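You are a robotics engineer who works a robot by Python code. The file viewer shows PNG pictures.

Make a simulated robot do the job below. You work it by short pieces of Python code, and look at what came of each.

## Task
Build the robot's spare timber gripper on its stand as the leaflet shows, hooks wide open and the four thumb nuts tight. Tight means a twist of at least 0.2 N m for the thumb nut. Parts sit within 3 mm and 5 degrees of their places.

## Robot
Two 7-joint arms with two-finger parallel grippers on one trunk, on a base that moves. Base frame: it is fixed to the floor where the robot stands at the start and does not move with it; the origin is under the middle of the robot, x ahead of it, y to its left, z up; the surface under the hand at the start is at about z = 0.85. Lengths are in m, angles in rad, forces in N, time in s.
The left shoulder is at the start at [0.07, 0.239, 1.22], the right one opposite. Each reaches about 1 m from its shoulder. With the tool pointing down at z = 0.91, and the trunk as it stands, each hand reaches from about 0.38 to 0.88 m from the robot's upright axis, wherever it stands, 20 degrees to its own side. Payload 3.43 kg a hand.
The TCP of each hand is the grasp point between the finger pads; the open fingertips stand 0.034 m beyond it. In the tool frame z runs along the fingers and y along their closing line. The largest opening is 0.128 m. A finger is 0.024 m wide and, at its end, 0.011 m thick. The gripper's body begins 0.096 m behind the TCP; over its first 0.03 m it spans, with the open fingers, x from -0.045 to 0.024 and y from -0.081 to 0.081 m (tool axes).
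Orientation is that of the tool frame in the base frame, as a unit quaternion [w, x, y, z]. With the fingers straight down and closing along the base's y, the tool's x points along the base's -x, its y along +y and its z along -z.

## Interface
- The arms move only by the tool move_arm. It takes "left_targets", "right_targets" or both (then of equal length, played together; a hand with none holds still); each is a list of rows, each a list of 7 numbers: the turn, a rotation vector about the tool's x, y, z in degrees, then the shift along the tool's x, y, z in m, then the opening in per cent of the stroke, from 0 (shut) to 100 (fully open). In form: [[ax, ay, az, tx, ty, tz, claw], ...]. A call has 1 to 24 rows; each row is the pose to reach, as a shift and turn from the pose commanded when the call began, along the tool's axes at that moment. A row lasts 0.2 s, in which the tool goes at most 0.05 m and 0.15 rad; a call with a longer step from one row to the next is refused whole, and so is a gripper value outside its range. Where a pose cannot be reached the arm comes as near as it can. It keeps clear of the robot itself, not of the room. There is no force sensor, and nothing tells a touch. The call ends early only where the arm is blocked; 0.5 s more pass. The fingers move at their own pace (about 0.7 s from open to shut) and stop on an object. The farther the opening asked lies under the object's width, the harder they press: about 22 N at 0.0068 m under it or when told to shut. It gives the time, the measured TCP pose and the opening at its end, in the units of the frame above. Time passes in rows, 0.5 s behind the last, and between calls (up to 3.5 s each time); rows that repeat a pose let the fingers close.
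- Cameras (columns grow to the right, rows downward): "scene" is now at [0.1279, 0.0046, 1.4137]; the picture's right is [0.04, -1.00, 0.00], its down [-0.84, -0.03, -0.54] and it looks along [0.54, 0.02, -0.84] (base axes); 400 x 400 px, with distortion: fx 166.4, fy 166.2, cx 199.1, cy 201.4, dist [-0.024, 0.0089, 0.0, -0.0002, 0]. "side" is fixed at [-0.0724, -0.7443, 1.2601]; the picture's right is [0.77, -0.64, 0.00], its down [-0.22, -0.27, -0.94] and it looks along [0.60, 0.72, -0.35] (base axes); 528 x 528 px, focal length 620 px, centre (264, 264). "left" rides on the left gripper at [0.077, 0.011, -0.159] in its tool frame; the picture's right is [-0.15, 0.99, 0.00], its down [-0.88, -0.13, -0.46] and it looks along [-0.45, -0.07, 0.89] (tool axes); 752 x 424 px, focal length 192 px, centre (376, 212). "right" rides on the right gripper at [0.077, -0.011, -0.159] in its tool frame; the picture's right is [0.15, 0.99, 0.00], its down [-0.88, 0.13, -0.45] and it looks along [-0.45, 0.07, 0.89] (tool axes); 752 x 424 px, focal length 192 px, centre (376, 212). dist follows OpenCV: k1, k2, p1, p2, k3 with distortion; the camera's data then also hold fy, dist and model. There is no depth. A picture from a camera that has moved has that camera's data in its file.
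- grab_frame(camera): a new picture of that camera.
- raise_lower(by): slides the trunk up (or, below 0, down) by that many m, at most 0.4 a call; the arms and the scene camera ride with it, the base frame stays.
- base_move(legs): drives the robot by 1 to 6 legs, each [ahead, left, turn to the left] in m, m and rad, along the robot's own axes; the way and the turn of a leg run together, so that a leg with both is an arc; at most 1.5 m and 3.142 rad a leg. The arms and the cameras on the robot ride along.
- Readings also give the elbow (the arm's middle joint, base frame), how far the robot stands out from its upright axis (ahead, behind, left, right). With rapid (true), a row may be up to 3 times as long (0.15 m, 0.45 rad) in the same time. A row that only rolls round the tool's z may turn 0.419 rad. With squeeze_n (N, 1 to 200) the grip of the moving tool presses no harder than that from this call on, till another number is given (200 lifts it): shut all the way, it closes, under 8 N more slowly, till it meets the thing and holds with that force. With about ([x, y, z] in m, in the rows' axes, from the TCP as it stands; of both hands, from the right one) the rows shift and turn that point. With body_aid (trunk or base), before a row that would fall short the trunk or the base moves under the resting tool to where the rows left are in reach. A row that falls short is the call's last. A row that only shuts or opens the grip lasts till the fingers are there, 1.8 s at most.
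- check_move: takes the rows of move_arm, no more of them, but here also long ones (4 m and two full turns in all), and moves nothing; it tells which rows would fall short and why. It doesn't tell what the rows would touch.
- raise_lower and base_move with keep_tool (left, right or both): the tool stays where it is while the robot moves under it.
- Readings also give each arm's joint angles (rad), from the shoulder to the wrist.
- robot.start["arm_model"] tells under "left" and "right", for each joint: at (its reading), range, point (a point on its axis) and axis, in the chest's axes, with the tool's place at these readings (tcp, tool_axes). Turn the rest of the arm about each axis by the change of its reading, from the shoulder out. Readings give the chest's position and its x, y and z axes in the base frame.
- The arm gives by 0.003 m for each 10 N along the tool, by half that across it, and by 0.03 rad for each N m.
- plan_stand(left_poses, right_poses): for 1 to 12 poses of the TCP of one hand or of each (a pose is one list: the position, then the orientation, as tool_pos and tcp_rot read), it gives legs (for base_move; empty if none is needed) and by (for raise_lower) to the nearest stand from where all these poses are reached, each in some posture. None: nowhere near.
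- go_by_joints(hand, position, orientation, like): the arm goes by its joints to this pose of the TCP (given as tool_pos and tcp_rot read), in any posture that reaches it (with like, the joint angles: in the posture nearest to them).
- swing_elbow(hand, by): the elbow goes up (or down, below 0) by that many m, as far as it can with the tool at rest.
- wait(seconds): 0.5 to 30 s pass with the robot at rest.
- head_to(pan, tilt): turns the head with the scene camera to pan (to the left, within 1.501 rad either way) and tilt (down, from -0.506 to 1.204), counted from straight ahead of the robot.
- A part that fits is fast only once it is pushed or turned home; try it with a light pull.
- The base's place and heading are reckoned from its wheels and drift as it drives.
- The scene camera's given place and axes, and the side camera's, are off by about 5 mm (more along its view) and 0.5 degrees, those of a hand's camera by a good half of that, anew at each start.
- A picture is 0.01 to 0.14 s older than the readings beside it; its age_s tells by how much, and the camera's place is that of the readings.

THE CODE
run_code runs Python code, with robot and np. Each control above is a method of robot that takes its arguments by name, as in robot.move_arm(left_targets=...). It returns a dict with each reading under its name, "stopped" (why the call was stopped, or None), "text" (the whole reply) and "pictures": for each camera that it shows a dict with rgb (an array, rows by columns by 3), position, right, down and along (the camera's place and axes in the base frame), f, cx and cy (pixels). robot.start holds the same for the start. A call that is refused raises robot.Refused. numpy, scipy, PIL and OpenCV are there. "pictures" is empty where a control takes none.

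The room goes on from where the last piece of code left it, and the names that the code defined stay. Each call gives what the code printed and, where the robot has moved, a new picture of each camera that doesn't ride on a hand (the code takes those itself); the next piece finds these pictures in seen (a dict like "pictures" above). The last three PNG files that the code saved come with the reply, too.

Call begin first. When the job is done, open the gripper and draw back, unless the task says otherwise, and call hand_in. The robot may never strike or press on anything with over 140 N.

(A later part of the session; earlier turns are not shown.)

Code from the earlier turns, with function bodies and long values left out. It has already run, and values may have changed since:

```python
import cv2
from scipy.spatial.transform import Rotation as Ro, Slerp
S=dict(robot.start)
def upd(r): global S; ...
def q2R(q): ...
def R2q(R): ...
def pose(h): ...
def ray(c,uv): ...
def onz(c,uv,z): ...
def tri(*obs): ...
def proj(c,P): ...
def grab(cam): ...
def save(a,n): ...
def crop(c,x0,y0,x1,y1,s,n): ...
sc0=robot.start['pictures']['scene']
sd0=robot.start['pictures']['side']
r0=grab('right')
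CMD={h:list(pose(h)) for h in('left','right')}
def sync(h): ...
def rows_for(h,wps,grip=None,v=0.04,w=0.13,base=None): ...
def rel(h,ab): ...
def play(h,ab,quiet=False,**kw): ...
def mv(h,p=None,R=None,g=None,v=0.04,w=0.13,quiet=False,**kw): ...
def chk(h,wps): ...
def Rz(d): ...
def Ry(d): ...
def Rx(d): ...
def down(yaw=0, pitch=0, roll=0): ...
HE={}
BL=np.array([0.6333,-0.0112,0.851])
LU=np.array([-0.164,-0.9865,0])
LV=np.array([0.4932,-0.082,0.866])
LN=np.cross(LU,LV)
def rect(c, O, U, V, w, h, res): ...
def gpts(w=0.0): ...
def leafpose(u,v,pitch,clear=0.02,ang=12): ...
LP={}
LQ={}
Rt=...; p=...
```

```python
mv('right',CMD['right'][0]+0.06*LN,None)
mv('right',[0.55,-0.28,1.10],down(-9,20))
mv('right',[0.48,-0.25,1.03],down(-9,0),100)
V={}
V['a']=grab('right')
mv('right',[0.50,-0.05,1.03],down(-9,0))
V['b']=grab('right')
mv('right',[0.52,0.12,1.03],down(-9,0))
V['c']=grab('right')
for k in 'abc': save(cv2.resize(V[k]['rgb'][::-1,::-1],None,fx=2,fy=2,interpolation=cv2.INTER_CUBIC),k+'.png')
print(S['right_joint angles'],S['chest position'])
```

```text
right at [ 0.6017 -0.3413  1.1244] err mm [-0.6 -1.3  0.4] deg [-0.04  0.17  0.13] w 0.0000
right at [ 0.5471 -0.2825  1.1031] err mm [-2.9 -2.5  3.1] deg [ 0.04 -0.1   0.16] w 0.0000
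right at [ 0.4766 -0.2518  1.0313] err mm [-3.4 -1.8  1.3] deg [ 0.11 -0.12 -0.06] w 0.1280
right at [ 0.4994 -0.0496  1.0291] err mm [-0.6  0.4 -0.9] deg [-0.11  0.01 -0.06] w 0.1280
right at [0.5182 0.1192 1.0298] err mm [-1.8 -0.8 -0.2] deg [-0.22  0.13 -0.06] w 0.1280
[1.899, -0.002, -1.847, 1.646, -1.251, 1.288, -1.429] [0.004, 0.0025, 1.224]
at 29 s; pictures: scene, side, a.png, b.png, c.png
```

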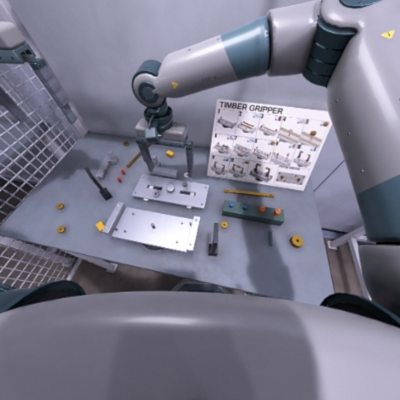

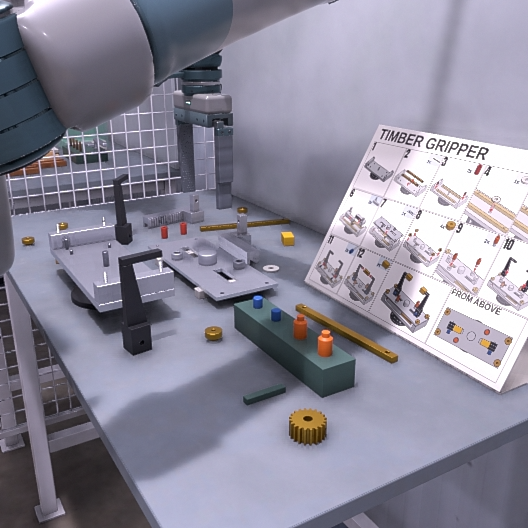

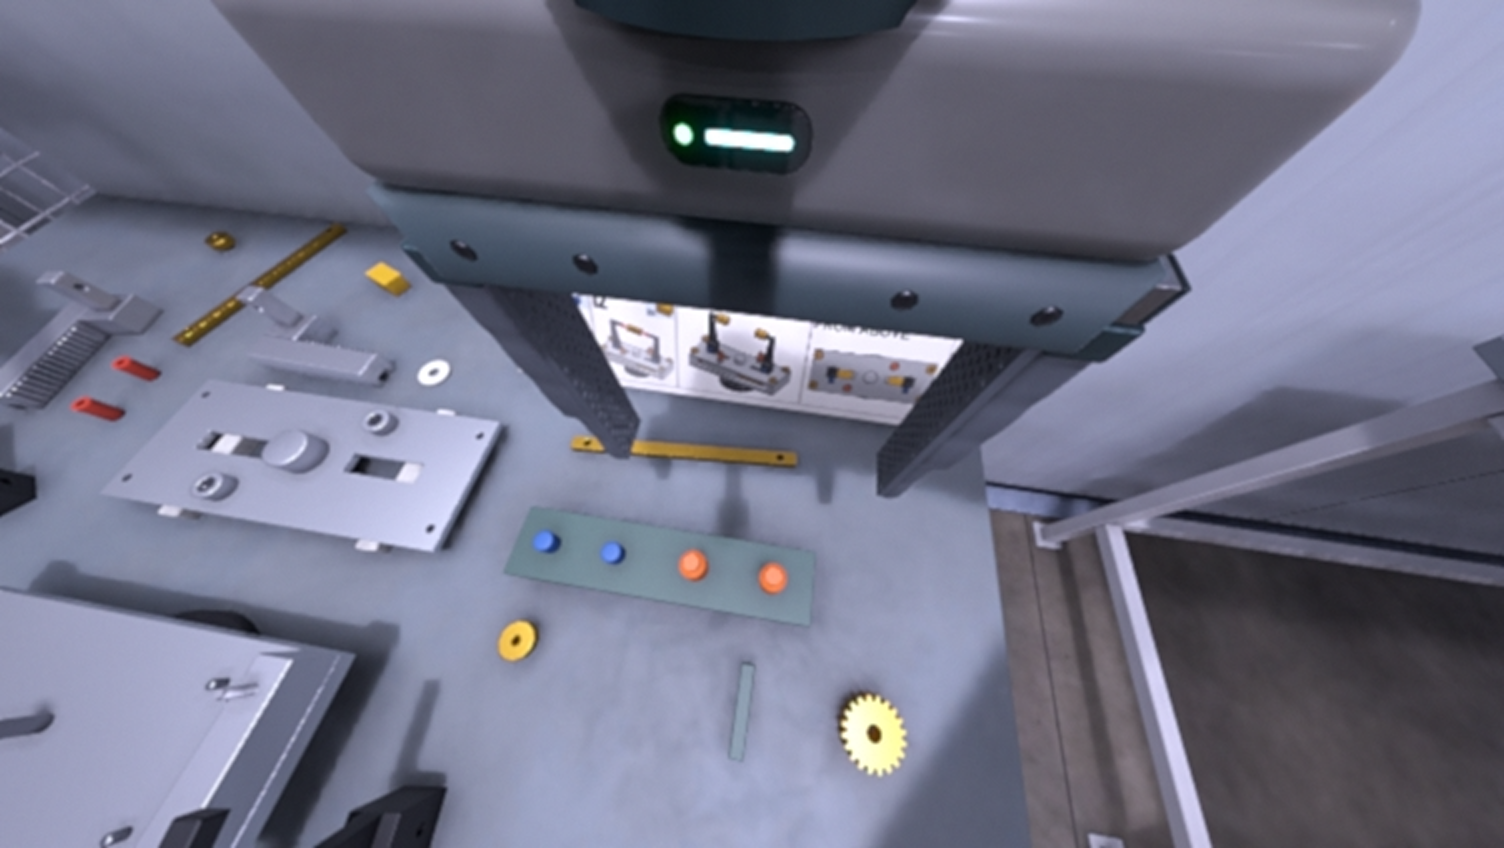

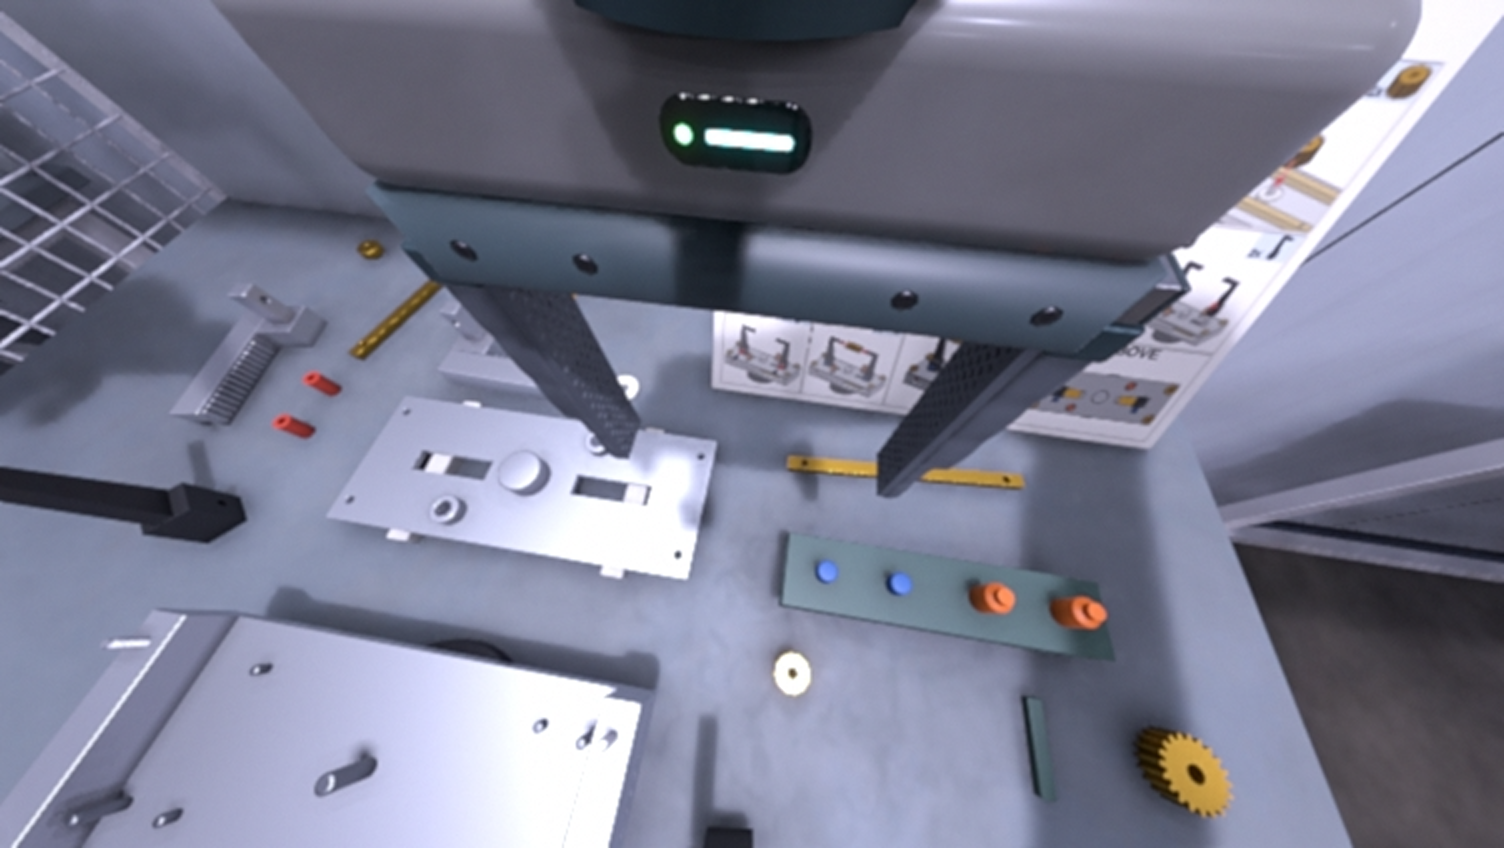

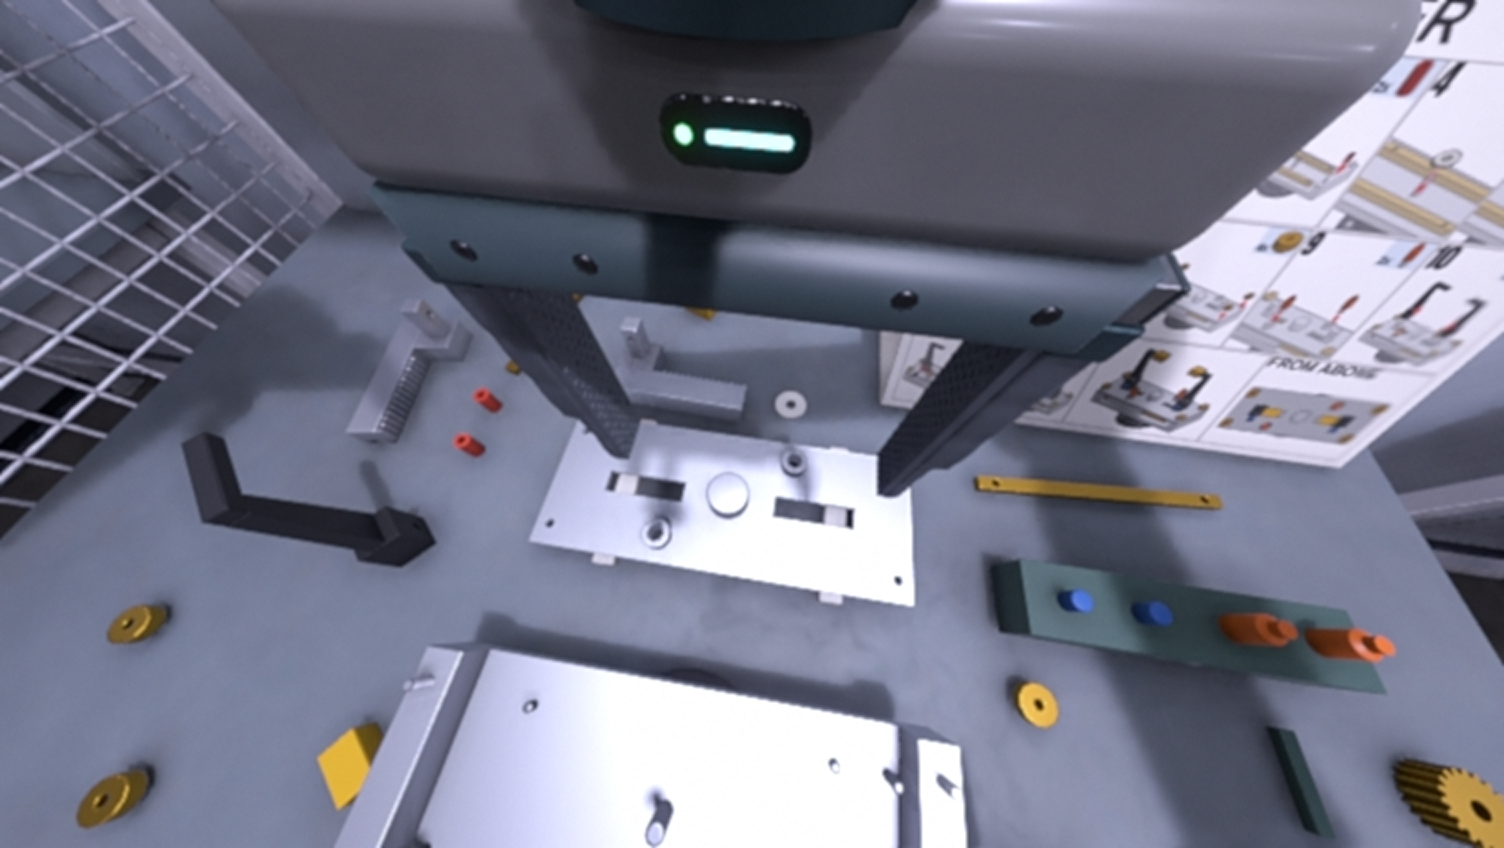

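```python
def rd(h,t=0.5):
    r=upd(robot.wait(seconds=t));p,R=pose(h)
    return (p-CMD[h][0])*1000,np.degrees(Ro.from_matrix(R@CMD[h][1].T).as_rotvec())
for i in range(3): print(rd('right'),S['time'],S['chest position'],S['robot x, y, heading'])
r=mv('right',[0.45,0.12,1.03],down(-9,0))
print(r['text'])
for i in range(4): print(rd('right'),S['time'],S['chest position'],S['robot x, y, heading'])
r=mv('right',[0.45,0.13,1.03],down(-9,0))
for i in range(2): print(rd('right'),S['time'],S['chest position'],S['robot x, y, heading'])
r=mv('right',[0.45,0.131,1.03],down(-9,0))
for i in range(2): print(rd('right'),S['time'],S['chest position'],S['robot x, y, heading'])
r=mv('right',[0.45,0.132,1.03],down(-9,0))
for i in range(2): print(rd('right'),S['time'],S['chest position'],S['robot x, y, heading'])
c=grab('right');p,R=pose('right')
print(R.T@(c['position']-p),R.T@np.stack([c['right'],c['down'],c['along']],1))
print(r['pictures'].keys())
```

```text
(array([-2.3, -0.7,  0.2]), array([-0.1142,  0.009 , -0.061 ])) 29.1 [0.004, 0.0029, 1.2239] [0.0026, -0.0012, 0.003]
(array([-2.2, -1. ,  0.3]), array([-0.1142,  0.009 , -0.061 ])) 29.6 [0.004, 0.0027, 1.2239] [0.0026, -0.0012, 0.003]
(array([-2.2, -1.1,  0.3]), array([-0.1142,  0.009 , -0.061 ])) 30.1 [0.004, 0.0027, 1.2239] [0.0026, -0.0012, 0.003]
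right at [0.4495 0.1188 1.0286] err mm [-0.5 -1.2 -1.4] deg [-0.11  0.01 -0.06] w 0.1280
time: 31.3
left_tool_pos: [0.5355, 0.4296, 1.2049]
left_tcp_rot: [-0.001, 0.001, 1.0, -0.001]
left_grip_width: 0.1277
left_joint angles: [-0.461, 2.246, 0.56, 1.758, 2.154, -1.459, 0.494]
left_elbow: [0.2199, 0.5613, 1.4631]
right_tool_pos: [0.4495, 0.1188, 1.0286]
right_tcp_rot: [0.0, 0.079, 0.997, -0.001]
right_grip_width: 0.128
right_joint angles: [1.944, -0.01, -1.836, 1.845, -1.267, 1.227, -1.232]
right_elbow: [0.4707, -0.2034, 1.3713]
right joints allow a turn about the tool's z of: [3.665, -1.745]
trunk travel left (down, up): [-0.705, 0.235]
robot x, y, heading: [0.0026, -0.0012, 0.003]
stands out: [0.588, 0.299, 0.653, 0.301]
chest position: [0.0042, 0.0026, 1.2241]
chest axes: [[1.0, -0.0001, -0.004], [0.0001, 1.0, -0.0019], [0.004, 0.0019, 1.0]]
head pan, tilt: [0.038, 0.993]
(array([-0.4, -1.2, -1.4]), array([-0.1142,  0.009 , -0.061 ])) 31.8 [0.0039, 0.0027, 1.2241] [0.0026, -0.0012, 0.003]
(array([-0.5, -1.2, -1.4]), array([-0.1142,  0.009 , -0.061 ])) 32.3 [0.0038, 0.0027, 1.2241] [0.0026, -0.0012, 0.003]
(array([-0.5, -1.2, -1.3]), array([-0.1142,  0.009 , -0.061 ])) 32.8 [0.0038, 0.0027, 1.2241] [0.0026, -0.0012, 0.003]
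(array([-0.5, -1.2, -1.3]), array([-0.1142,  0.009 , -0.061 ])) 33.3 [0.0038, 0.0027, 1.2241] [0.0026, -0.0012, 0.003]
right at [0.4502 0.1286 1.0287] err mm [ 0.2 -1.4 -1.3] deg [-0.11  0.01 -0.06] w 0.1280
(array([ 0.2, -1.3, -1.4]), array([-0.1142,  0.009 , -0.061 ])) 34.7 [0.0038, 0.0028, 1.2241] [0.0026, -0.0012, 0.003]
(array([ 0.2, -1.3, -1.3]), array([-0.1142,  0.009 , -0.061 ])) 35.2 [0.0038, 0.0027, 1.2241] [0.0026, -0.0012, 0.003]
right at [0.4493 0.1305 1.0292] err mm [-0.7 -0.5 -0.8] deg [-0.11  0.01 -0.06] w 0.1280
(array([-0.6, -0.5, -0.8]), array([-0.1142,  0.009 , -0.061 ])) 36.7 [0.0038, 0.0027, 1.2241] [0.0026, -0.0012, 0.003]
(array([-0.6, -0.5, -0.8]), array([-0.1142,  0.009 , -0.061 ])) 37.2 [0.0038, 0.0027, 1.2241] [0.0026, -0.0012, 0.003]
right at [0.4494 0.1305 1.0292] err mm [-0.6 -1.5 -0.8] deg [-0.11  0.01 -0.06] w 0.1280
(array([-0.6, -1.5, -0.8]), array([-0.1142,  0.009 , -0.061 ])) 38.0 [0.0038, 0.0027, 1.2241] [0.0026, -0.0012, 0.003]
(array([-0.6, -1.5, -0.8]), array([-0.1142,  0.009 , -0.061 ])) 38.5 [0.0038, 0.0027, 1.2241] [0.0026, -0.0012, 0.003]
[ 0.077  -0.0112 -0.1592] [[ 0.1489 -0.8802 -0.4505]
 [ 0.9889  0.1316  0.0699]
 [-0.0023 -0.4558  0.89  ]]
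dict_keys([])
at 39 s; pictures: scene, side
```

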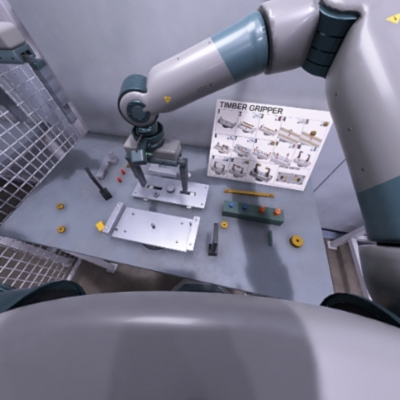

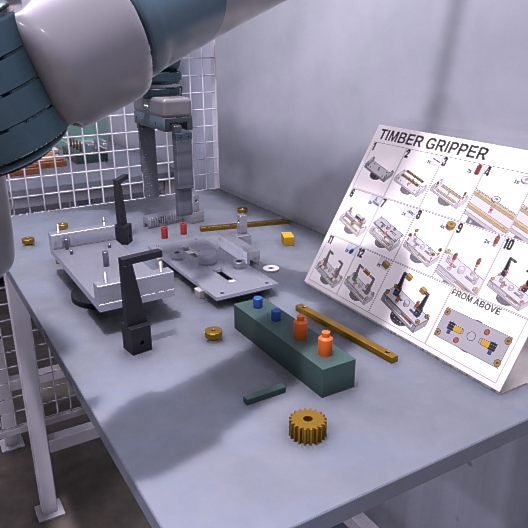

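```python
def gray(c): return cv2.cvtColor(c['rgb'],cv2.COLOR_RGB2GRAY).astype(np.float32)
def shift_est(c0,c1,ctr,z,half=0.05):
    # apparent shift on plane z using c0's pose for both => motion of the camera (mm)
    res=0.0005
    O=np.array([ctr[0]+half,ctr[1]+half,z]);U=np.array([0,-1.,0]);Vv=np.array([-1.,0,0])
    a=rect(c0,O,U,Vv,2*half,2*half,res);cc=dict(c0);cc['rgb']=c1['rgb'];b=rect(cc,O,U,Vv,2*half,2*half,res)
    a=cv2.cvtColor(a,cv2.COLOR_RGB2GRAY).astype(np.float32);b=cv2.cvtColor(b,cv2.COLOR_RGB2GRAY).astype(np.float32)
    W=np.eye(2,3,dtype=np.float32)
    _,W=cv2.findTransformECC(a,b,W,cv2.MOTION_TRANSLATION,(3,200,1e-6),None,5)
    return np.array([W[1,2],W[0,2]])*res*1000
c0=grab('right');p0=pose('right')[0];cm0=CMD['right'][0].copy()
steps=[(0,.5)]*5+[(0,-.5)]*5+[(.5,0)]*5+[(-.5,0)]*5
for dx,dy in steps:
    mv('right',CMD['right'][0]+np.array([dx,dy,0])/1000,quiet=True)
    c=grab('right')
    print(np.round((CMD['right'][0]-cm0)*1000,1),'read',np.round((pose('right')[0]-p0)*1000,1),'cam',np.round((c['position']-c0['position'])*1000,1),'img',np.round(shift_est(c0,c,(0.39,0.13),0.895),2),c['along'])
```

```text
[0.  0.5 0. ] read [-1.6  1.6  0.4] cam [-1.4 -1.4 -0.6] img [-0.58  1.07] [ 0.4552 -0.0062 -0.8904]
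[0. 1. 0.] read [-1.7  1.8  0.4] cam [-1.4 -1.3 -0.5] img [-0.91  1.18] [ 0.4552 -0.0061 -0.8904]
[0.  1.5 0. ] read [-0.7  1.8  0.3] cam [0.2 1.5 0.7] img [-0.72  2.14] [ 0.4558 -0.0061 -0.8901]
[0. 2. 0.] read [-1.6  2.9  1.6] cam [-0.4  2.3  1.1] img [-0.65  2.53] [ 0.4554 -0.0071 -0.8902]
[0.  2.5 0. ] read [-1.2  2.4  2.2] cam [-0.6  2.8  1.5] img [-1.3   3.33] [ 0.4554 -0.0056 -0.8903]
[0. 2. 0.] read [-0.9  2.3  2.4] cam [-0.3  2.7  1.6] img [-1.07  3.36] [ 0.4556 -0.0054 -0.8902]
[0.  1.5 0. ] read [-1.   2.1  1.8] cam [-0.7  1.1  1.9] img [-0.79  2.33] [ 0.4551 -0.0064 -0.8904]
[0. 1. 0.] read [-1.2  2.1  1.8] cam [-0.9  1.1  1.9] img [-0.74  2.27] [ 0.4551 -0.0067 -0.8904]
[0.  0.5 0. ] read [-2.2  0.2  2.8] cam [-1.5  0.8  1.7] img [-1.63  2.27] [ 0.4566 -0.0058 -0.8897]
[0. 0. 0.] read [-2.3  0.2  2.8] cam [-1.5  0.7  1.7] img [-1.58  2.25] [ 0.4564 -0.0058 -0.8897]
[0.5 0.  0. ] read [-2.   1.7  1.8] cam [-1.1 -0.2  2.6] img [-1.35  1.03] [ 0.4552 -0.0058 -0.8904]
[1. 0. 0.] read [ 0.4 -0.3  0.4] cam [-0.5 -1.3  1.2] img [-0.39  0.12] [ 0.4548 -0.0071 -0.8906]
[1.5 0.  0. ] read [ 0.6 -0.2  0.6] cam [-0.4 -1.1  1.4] img [-0.11  0.23] [ 0.4547 -0.0073 -0.8907]
[2. 0. 0.] read [0.9 0.8 1.1] cam [ 0.2 -0.2  2.3] img [0.84 0.37] [ 0.4548 -0.0066 -0.8906]
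[2.5 0.  0. ] read [1.1 0.7 1.1] cam [ 0.4 -0.2  2.3] img [1.05 0.29] [ 0.4547 -0.0068 -0.8906]
[2. 0. 0.] read [1.1 0.7 1.1] cam [ 0.4 -0.2  2.3] img [0.91 0.26] [ 0.4548 -0.0067 -0.8906]
[1.5 0.  0. ] read [1.1 0.7 1.1] cam [ 0.4 -0.2  2.3] img [1.02 0.28] [ 0.4548 -0.0067 -0.8906]
[1. 0. 0.] read [0.9 0.7 1.1] cam [ 0.2 -0.2  2.3] img [1.03 0.26] [ 0.4547 -0.0069 -0.8906]
[0.5 0.  0. ] read [-0.3  1.1  2. ] cam [ 0.8 -0.7  1.7] img [0.18 0.2 ] [ 0.4556 -0.0077 -0.8901]
[0. 0. 0.] read [-0.5 -0.9  1.3] cam [-1.3 -0.3  1.5] img [-0.46  0.3 ] [ 0.4561 -0.0066 -0.8899]
at 47 s; pictures: scene, side
```

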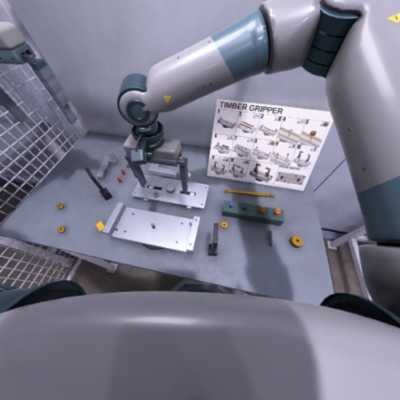

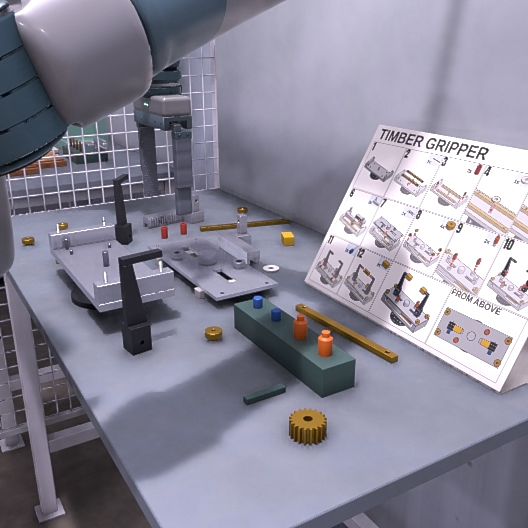

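```python
import pickle
VIEWS=[]
def view(h,tag=''):
    c=grab(h);c['h']=h;c['tp'],c['tR']=pose(h);c['w']=S[h+'_grip_width'];c['tag']=tag;c['q']=list(S[h+'_joint angles'])
    VIEWS.append(c);c['i']=len(VIEWS)-1
    return c
def show(c,n,s=2,box=None):
    a=c['rgb'][::-1,::-1] if c.get('h') else c['rgb']
    if box: a=a[box[1]:box[3],box[0]:box[2]]
    save(cv2.resize(a,None,fx=s,fy=s,interpolation=cv2.INTER_CUBIC),n)
YT=-9.4
seq=[((0.43,0.12,1.01),YT),((0.40,0.10,1.01),YT+45),((0.39,0.14,1.01),YT+85),((0.42,0.2,1.01),YT),((0.41,0.1,1.01),YT-45),((0.39,0.09,1.01),YT-90),((0.38,0.10,1.01),YT-135),((0.37,0.13,1.01),YT-180)]
for p,y in seq:
    t=chk('right',[(p,down(y))])['text']
    if 'short' in t: print(p,y,t);continue
    mv('right',p,down(y));view('right','cal')
show(VIEWS[0],'a.png');show(VIEWS[5],'b.png');show(VIEWS[-1],'c.png')
```

```text
right at [0.4264 0.1199 1.0114] err mm [-3.6 -0.1  1.4] deg [-0.12 -0.1  -0.12] w 0.1280
right at [0.3985 0.0997 1.011 ] err mm [-1.5 -0.3  1. ] deg [-0.14  0.07 -0.32] w 0.1280
right at [0.3877 0.1395 1.0101] err mm [-2.3 -0.5  0.1] deg [-0.07  0.09  0.11] w 0.1280
right at [0.418  0.1998 1.0108] err mm [-2.  -0.2  0.8] deg [ 0.11 -0.01 -0.12] w 0.1280
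right at [0.4077 0.0987 1.0101] err mm [-2.3 -1.3  0.1] deg [ 0.26 -0.    0.14] w 0.1280
right at [0.3874 0.0892 1.0108] err mm [-2.6 -0.8  0.8] deg [-0.15  0.17 -0.09] w 0.1280
right at [0.3778 0.0983 1.0112] err mm [-2.2 -1.7  1.2] deg [-0.11 -0.04 -0.22] w 0.1280
right at [0.368  0.1292 1.0099] err mm [-2.  -0.8 -0.1] deg [0.12 0.1  0.22] w 0.1280
at 62 s; pictures: scene, side, a.png, b.png, c.png
```

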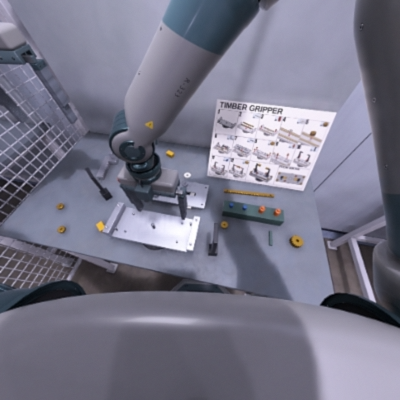

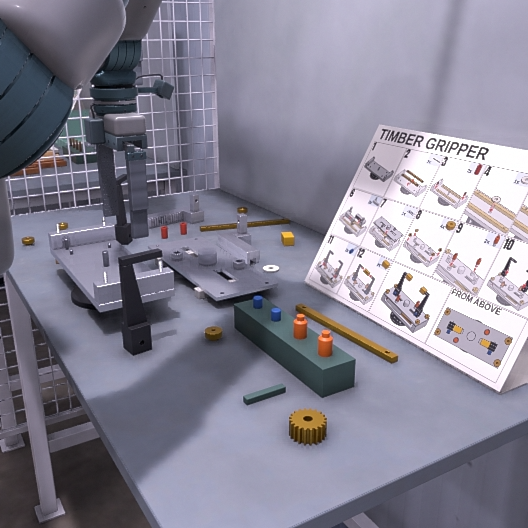

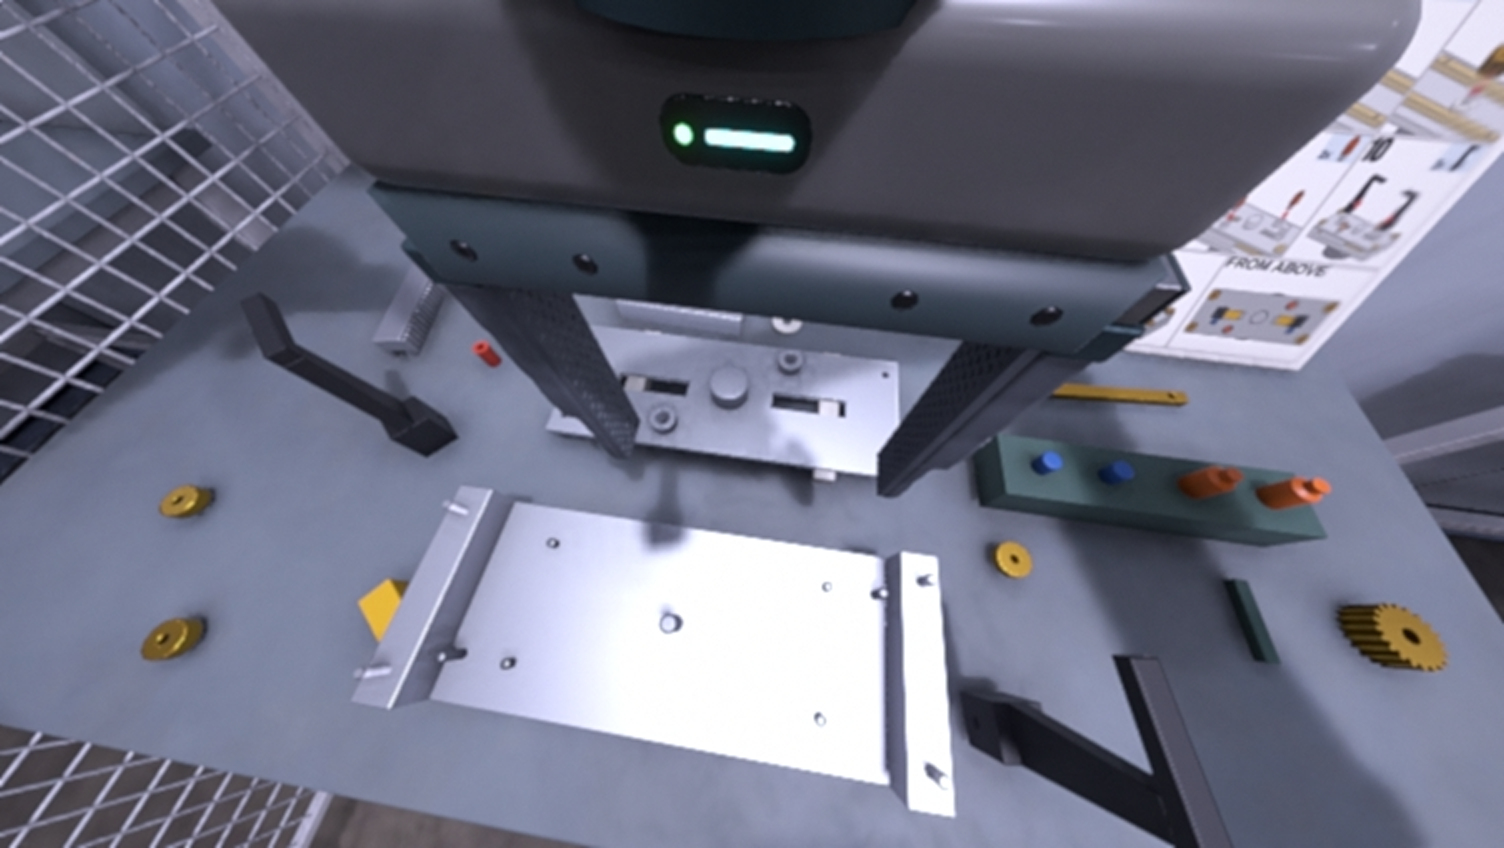

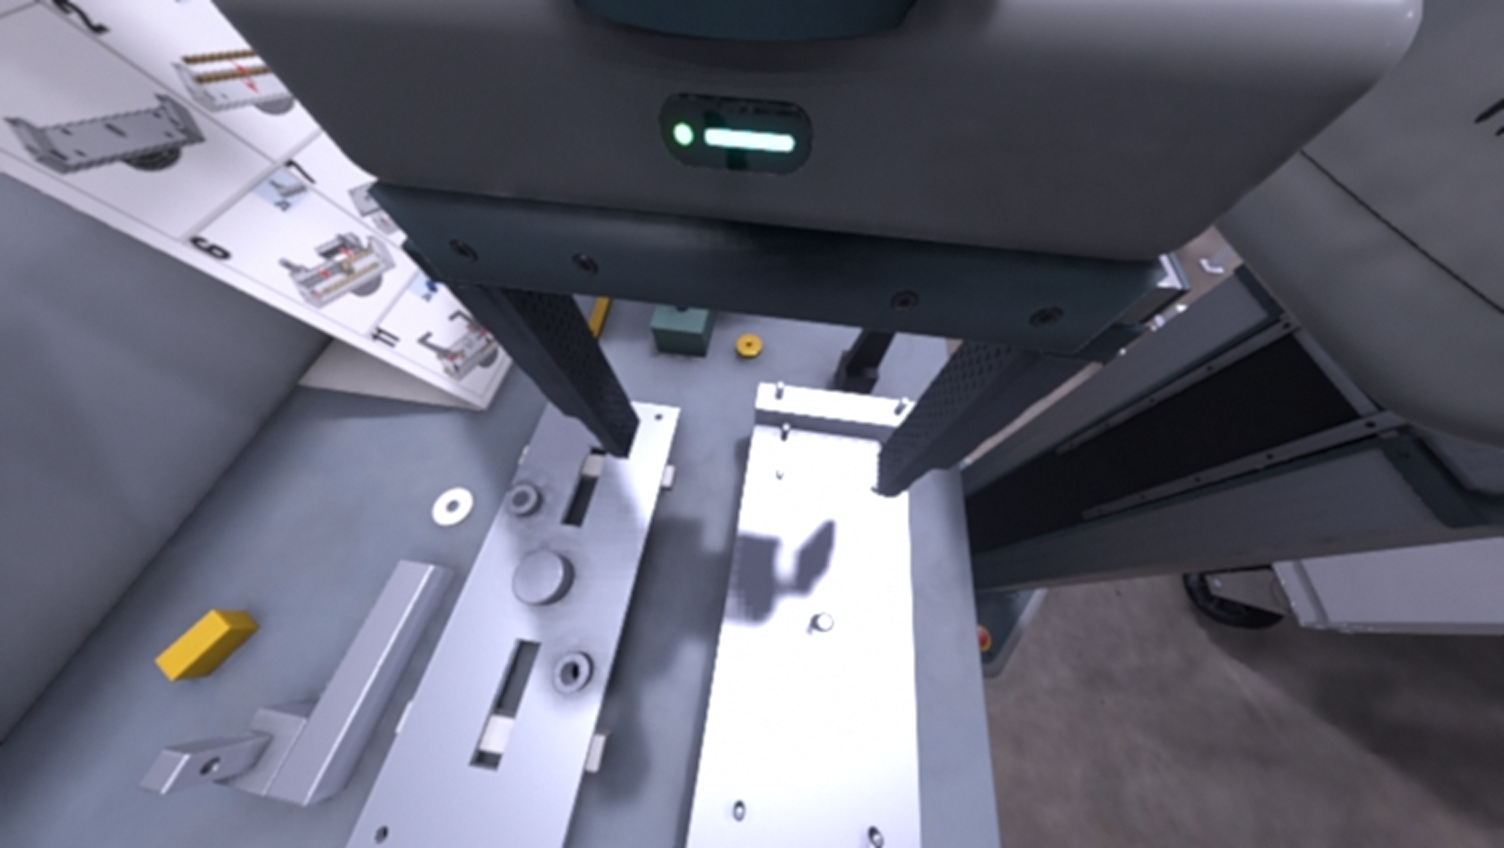

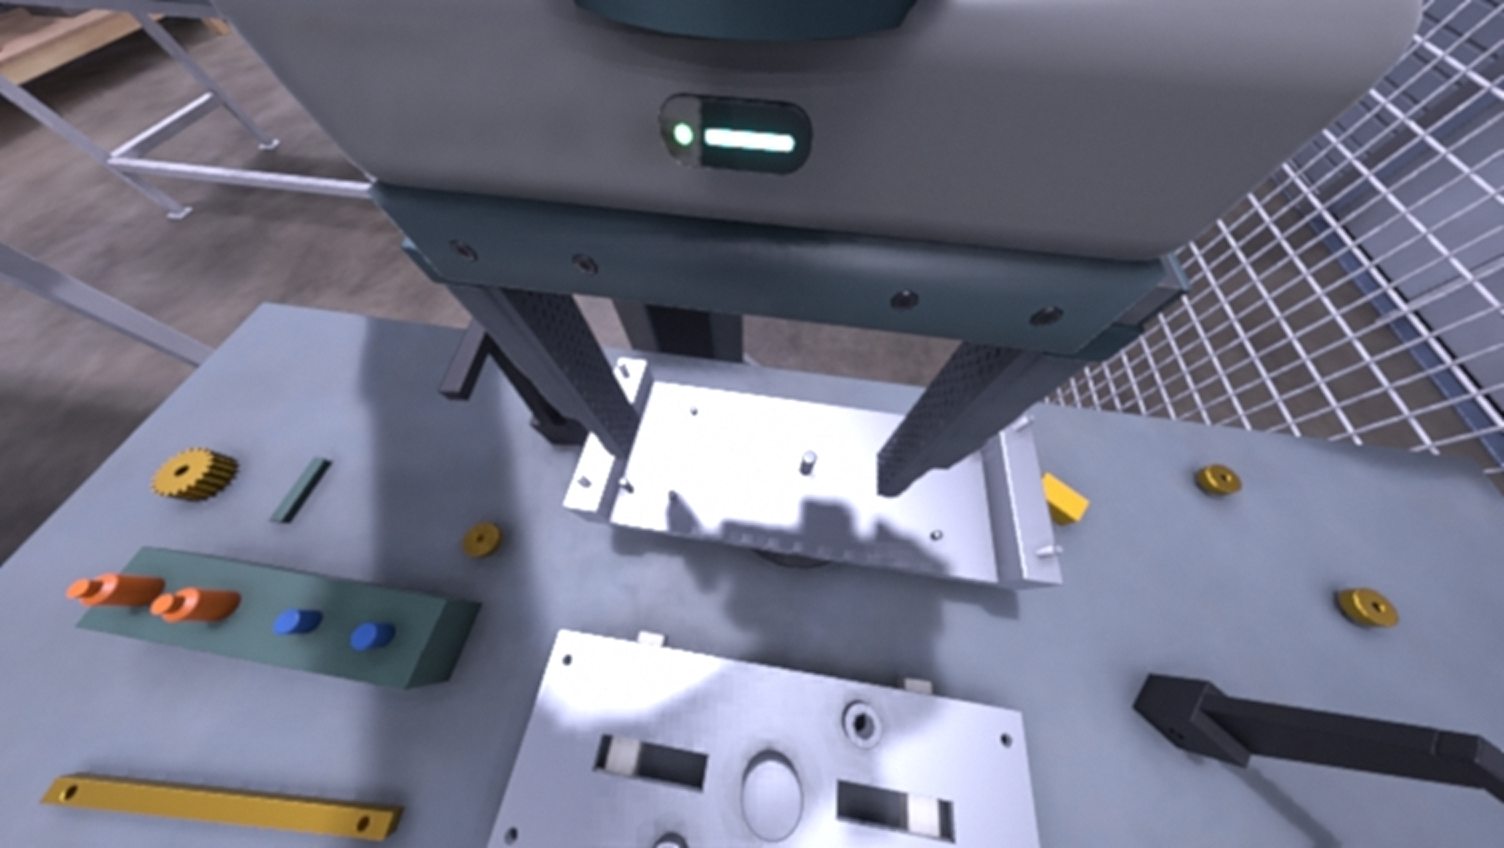

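```python
def D(X,Y,s=2,box=(0,0)): return (751-((X+0.5)/s-0.5+box[0]),423-((Y+0.5)/s-0.5+box[1]))
v0,v5,v7=VIEWS[0],VIEWS[5],VIEWS[7]
for k in 'abc': V[k]['h']='right'
def T(n,*o):
    p,e=tri(*[(c,D(*uv) if c.get('h') else uv) for c,uv in o]);print(n,p,np.round(e*1000,1));return p
T('wall FR outer',(v0,(937,556)),(v7,(565,506)),(v5,(759,383)))
T('wall NR outer',(v0,(954,813)),(v7,(618,358)))
T('wall FL outer',(v0,(462,487)),(v7,(1060,582)),(V['c'],(428,647)))
T('wall FR inner',(v0,(902,552)),(v7,(597,512)),(v5,(756,409)))
T('floor FL',(v0,(517,504)),(v7,(997,580)),(V['c'],(490,651)))
T('axle top',(v0,(668,623)),(v7,(809,457)),(v5,(823,622)),(V['b'],(325,784)))
T('railpin FL',(v0,(552,543)),(v7,(937,535)),(v5,(739,811)),(V['b'],(256,669)))
T('railpin FR',(v0,(827,587)),(v5,(780,474)),(V['b'],(539,727)))
T('railpin NR',(v0,(820,719)),(v7,(694,411)))
T('railpin NL',(v0,(506,664)),(V['b'],(161,820)))
T('bump FR top',(v0,(882,593)),(v7,(624,483)),(v5,(786,428)),(V['b'],(583,744)))
T('bump NL top',(v0,(441,657)),(V['b'],(74,820)))
T('stud FR top',(v0,(930,579)),(v7,(582,480)),(v5,(780,386)))
T('stud FL top',(v0,(447,504)),(v7,(1057,550)),(V['b'],(110,645)))
T('hookR tip',(v0,(1137,657)),(v7,(452,391)),(sd0,(161,249)))
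T('hookR base',(v0,(965,690)),(sd0,(151,348)))
T('hookL tip',(v0,(252,297)),(V['c'],(198,436)))
T('hookL heel',(v0,(278,350)),(V['c'],(218,515)))
T('nut R',(v0,(1014,559)),(v7,(481,539)),(v5,(749,344)),(V['a'],(516,640)))
T('nut L1',(v0,(178,500)),(v7,(1377,607)),(V['c'],(127,623)))
T('nut L2',(v0,(163,638)),(v7,(1225,477)),(V['c'],(101,800)))
T('nut far',(V['a'],(218,238)),(V['b'],(369,247)))
T('pinion',(v0,(1411,636)),(v7,(182,470)),(V['a'],(874,733)))
T('washer',(v5,(452,506)),(V['a'],(433,372)),(V['c'],(791,404)))
T('cover hole NR',(v5,(658,417)),(V['a'],(430,528)),(V['c'],(898,580)),(v7,(567,659)))
T('cover hole NL',(V['a'],(127,477)),(V['c'],(550,523)),(v7,(1006,739)))
T('cover hole FR',(V['a'],(480,436)),(v0,(885,374)),(v7,(511,834)))
T('cover hole FL',(V['a'],(206,394)),(v5,(381,833)),(V['b'],(406,412)))
T('rail1 hole L',(V['a'],(587,442)),(V['c'],(996,484)),(v7,(363,823)))
T('rail1 hole R',(V['a'],(780,457)),(V['c'],(1205,499)),(v7,(69,792)))
T('blue1',(V['a'],(543,541)),(V['c'],(1081,601)),(v7,(367,638)))
T('blue2',(V['a'],(611,552)),(V['c'],(1159,615)),(v7,(287,623)))
T('or1',(V['a'],(692,564)),(V['c'],(1286,631)),(v7,(165,605)))
T('or2',(V['a'],(774,577)),(V['c'],(1383,647)),(v7,(80,590)))
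T('red1',(V['a'],(82,405)),(V['c'],(462,439)),(v0,(481,346)))
T('red2',(V['a'],(120,363)),(V['c'],(482,395)))
T('rail2 near',(V['a'],(180,336)),(V['b'],(357,350)),(V['c'],(513,365)))
T('rail2 far',(V['a'],(338,228)),(sd0,(289,221)))
T('table NR',(v7,(264,304)),(sc0,(335,305)))
```

```text
wall FR outer [0.3802 0.007  0.9237] [2.2 1.4 1.3]
wall NR outer [0.2673 0.0275 0.9295] [0.6 0.6]
wall FL outer [0.4295 0.3092 0.9259] [1.3 1.1 1.5]
wall FR inner [0.3832 0.0266 0.9191] [2.7 1.3 1.8]
floor FL [0.4256 0.2885 0.8976] [2.3 1.7 1.6]
axle top [0.3489 0.1683 0.9285] [2.8 1.7 1.4 1.6]
railpin FL [0.3973 0.2517 0.9097] [2.9 2.2 1.6 2.2]
railpin FR [0.3663 0.0738 0.9092] [2.4 1.8 1.1]
railpin NR [0.2977 0.0826 0.8989] [1.6 1.6]
railpin NL [0.3305 0.2576 0.9167] [1.7 1.7]
bump FR top [0.3618 0.0429 0.9193] [2.1 2.3 1.8 1.2]
bump NL top [0.3352 0.2867 0.9291] [1.6 1.6]
stud FR top [0.3664 0.0197 0.9367] [1.9 2.4 1.8]
stud FL top [0.4137 0.2993 0.946 ] [1.6 1.7 1.5]
hookR tip [ 0.3318 -0.0398  0.9846] [0.2 1.3 1.1]
hookR base [ 0.305  -0.0349  0.8393] [4.2 4.2]
hookL tip [0.5381 0.4363 0.9872] [0.6 0.6]
hookL heel [0.4909 0.3889 0.9928] [0.8 0.8]
nut R [ 0.3868 -0.079   0.8646] [1.8 2.6 2.2 0.7]
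nut L1 [0.4447 0.5907 0.8574] [0.4 1.9 2.3]
nut L2 [0.3443 0.5328 0.8595] [0.4 1.4 1.8]
nut far [0.834  0.4158 0.8654] [0.1 0.1]
pinion [ 0.3315 -0.3321  0.8722] [1.3 1.7 0.5]
washer [0.6322 0.0783 0.8562] [1.3 0.5 1.4]
cover hole NR [0.4671 0.0074 0.8738] [1.7 0.4 1.1 1.8]
cover hole NL [0.5125 0.2801 0.8771] [0.  1.1 1.1]
cover hole FR [ 0.55   -0.0077  0.8743] [0.7 1.4 1.8]
cover hole FL [0.5962 0.2691 0.8746] [0.5 0.7 0.3]
rail1 hole L [ 0.5478 -0.0999  0.862 ] [0.1 2.2 2.2]
rail1 hole R [ 0.5315 -0.2799  0.8622] [0.8 1.6 2.3]
blue1 [ 0.4513 -0.1026  0.9051] [1.  1.8 2.8]
blue2 [ 0.4427 -0.1528  0.9053] [0.6 2.3 2.9]
or1 [ 0.4326 -0.213   0.9202] [1.  1.8 2.7]
or2 [ 0.4237 -0.2671  0.9206] [0.8 2.2 3. ]
red1 [0.5848 0.3726 0.878 ] [0.8 1.4 1. ]
red2 [0.6307 0.3692 0.8794] [0.1 0.1]
rail2 near [0.6769 0.3611 0.8639] [0.5 0.4 0.9]
rail2 far [0.89   0.316  0.8384] [1.3 1.3]
table NR [ 0.1471 -0.3777  0.8679] [0.9 0.9]
at 62 s; pictures: none, as the robot has not moved
```

```python
mv('right',[0.40,0.13,1.07],down(YT-180),quiet=True)
seq=[((0.48,0.05,1.06),YT-150,0,0),((0.50,0.0,1.06),YT-100,15,0),((0.48,-0.1,1.06),YT-60,0,0),((0.46,0.05,1.06),YT,30,0),((0.42,0.05,1.06),YT,-20,0),((0.44,0.05,1.06),YT,0,25),((0.44,0.0,1.06),YT,0,-25),((0.42,-0.1,1.06),YT+60,10,0),((0.38,-0.2,1.06),YT+30,0,0),((0.42,-0.28,1.08),YT,0,0)]
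for p,y,pi,ro in seq:
    R=down(y,pi,ro)
    t=chk('right',[(p,R)])['text']
    if 'short' in t: print(p,y,t);continue
    mv('right',p,R,quiet=True);view('right','cal')
print(len(VIEWS))
seq=[((0.55,0.43,1.07),YT,0,0),((0.66,0.38,1.06),YT,0,0),((0.66,0.30,1.06),YT+50,0,0),((0.66,0.25,1.06),YT+90,0,0),((0.6,0.25,1.06),YT-50,0,0),((0.50,0.25,1.06),YT-90,0,0),((0.42,0.25,1.06),YT,0,0),((0.42,0.42,1.06),YT,0,0),((0.42,0.38,1.06),YT+60,0,0),((0.44,0.25,1.06),YT,25,0),((0.44,0.25,1.06),YT,0,-25)]
for p,y,pi,ro in seq:
    R=down(y,pi,ro)
    t=chk('left',[(p,R)])['text']
    if 'short' in t: print(p,y,t);continue
    r=mv('left',p,R);view('left','cal')
print(len(VIEWS),S['left_joint angles'],S['left_elbow'],S['stands out'])
L=[c for c in VIEWS if c['h']=='left']
show(L[0],'a.png');show(L[1],'b.png');show(L[-4],'c.png')
```

```text
18
left at [0.5489 0.4309 1.0697] err mm [-1.1  0.9 -0.3] deg [0.13 0.22 0.11] w 0.1277
left at [0.659  0.3802 1.0588] err mm [-1.   0.2 -1.2] deg [0.13 0.22 0.11] w 0.1277
left at [0.658  0.3002 1.0605] err mm [-2.   0.2  0.5] deg [0.07 0.15 0.15] w 0.1277
left at [0.6566 0.2491 1.0612] err mm [-3.4 -0.9  1.2] deg [ 0.47 -0.2   0.07] w 0.1277
left at [0.5999 0.2486 1.0607] err mm [-0.1 -1.4  0.7] deg [-0.04  0.16 -0.09] w 0.1277
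left at [0.4993 0.2491 1.0593] err mm [-0.7 -0.9 -0.7] deg [-0.01 -0.16  0.07] w 0.1277
left at [0.4191 0.249  1.0615] err mm [-0.9 -1.   1.5] deg [ 0.33 -0.14  0.22] w 0.1277
left at [0.4186 0.4196 1.0607] err mm [-1.4 -0.4  0.7] deg [-0.1   0.12  0.11] w 0.1277
left at [0.4186 0.3797 1.0606] err mm [-1.4 -0.3  0.6] deg [-0.01 -0.26  0.07] w 0.1277
(0.44, 0.25, 1.06) -9.4 left hand would fall short: row 1 (row 1: joint 4 at its end (1 is at the shoulder); short by 0.055 m and 0.454 rad; the last pose is in reach with the trunk moved by -0.15 m; with body_aid the robot looks for a place from which the rows are in reach)
left at [0.4375 0.2488 1.0606] err mm [-2.5 -1.2  0.6] deg [-0.03  0.02  0.46] w 0.1277
28 [-0.834, 2.059, 0.81, 2.251, 2.107, -0.993, 0.717] [0.2482, 0.6093, 1.3572] [0.514, 0.299, 0.69, 0.669]
at 106 s; pictures: scene, side, a.png, b.png, c.png
```

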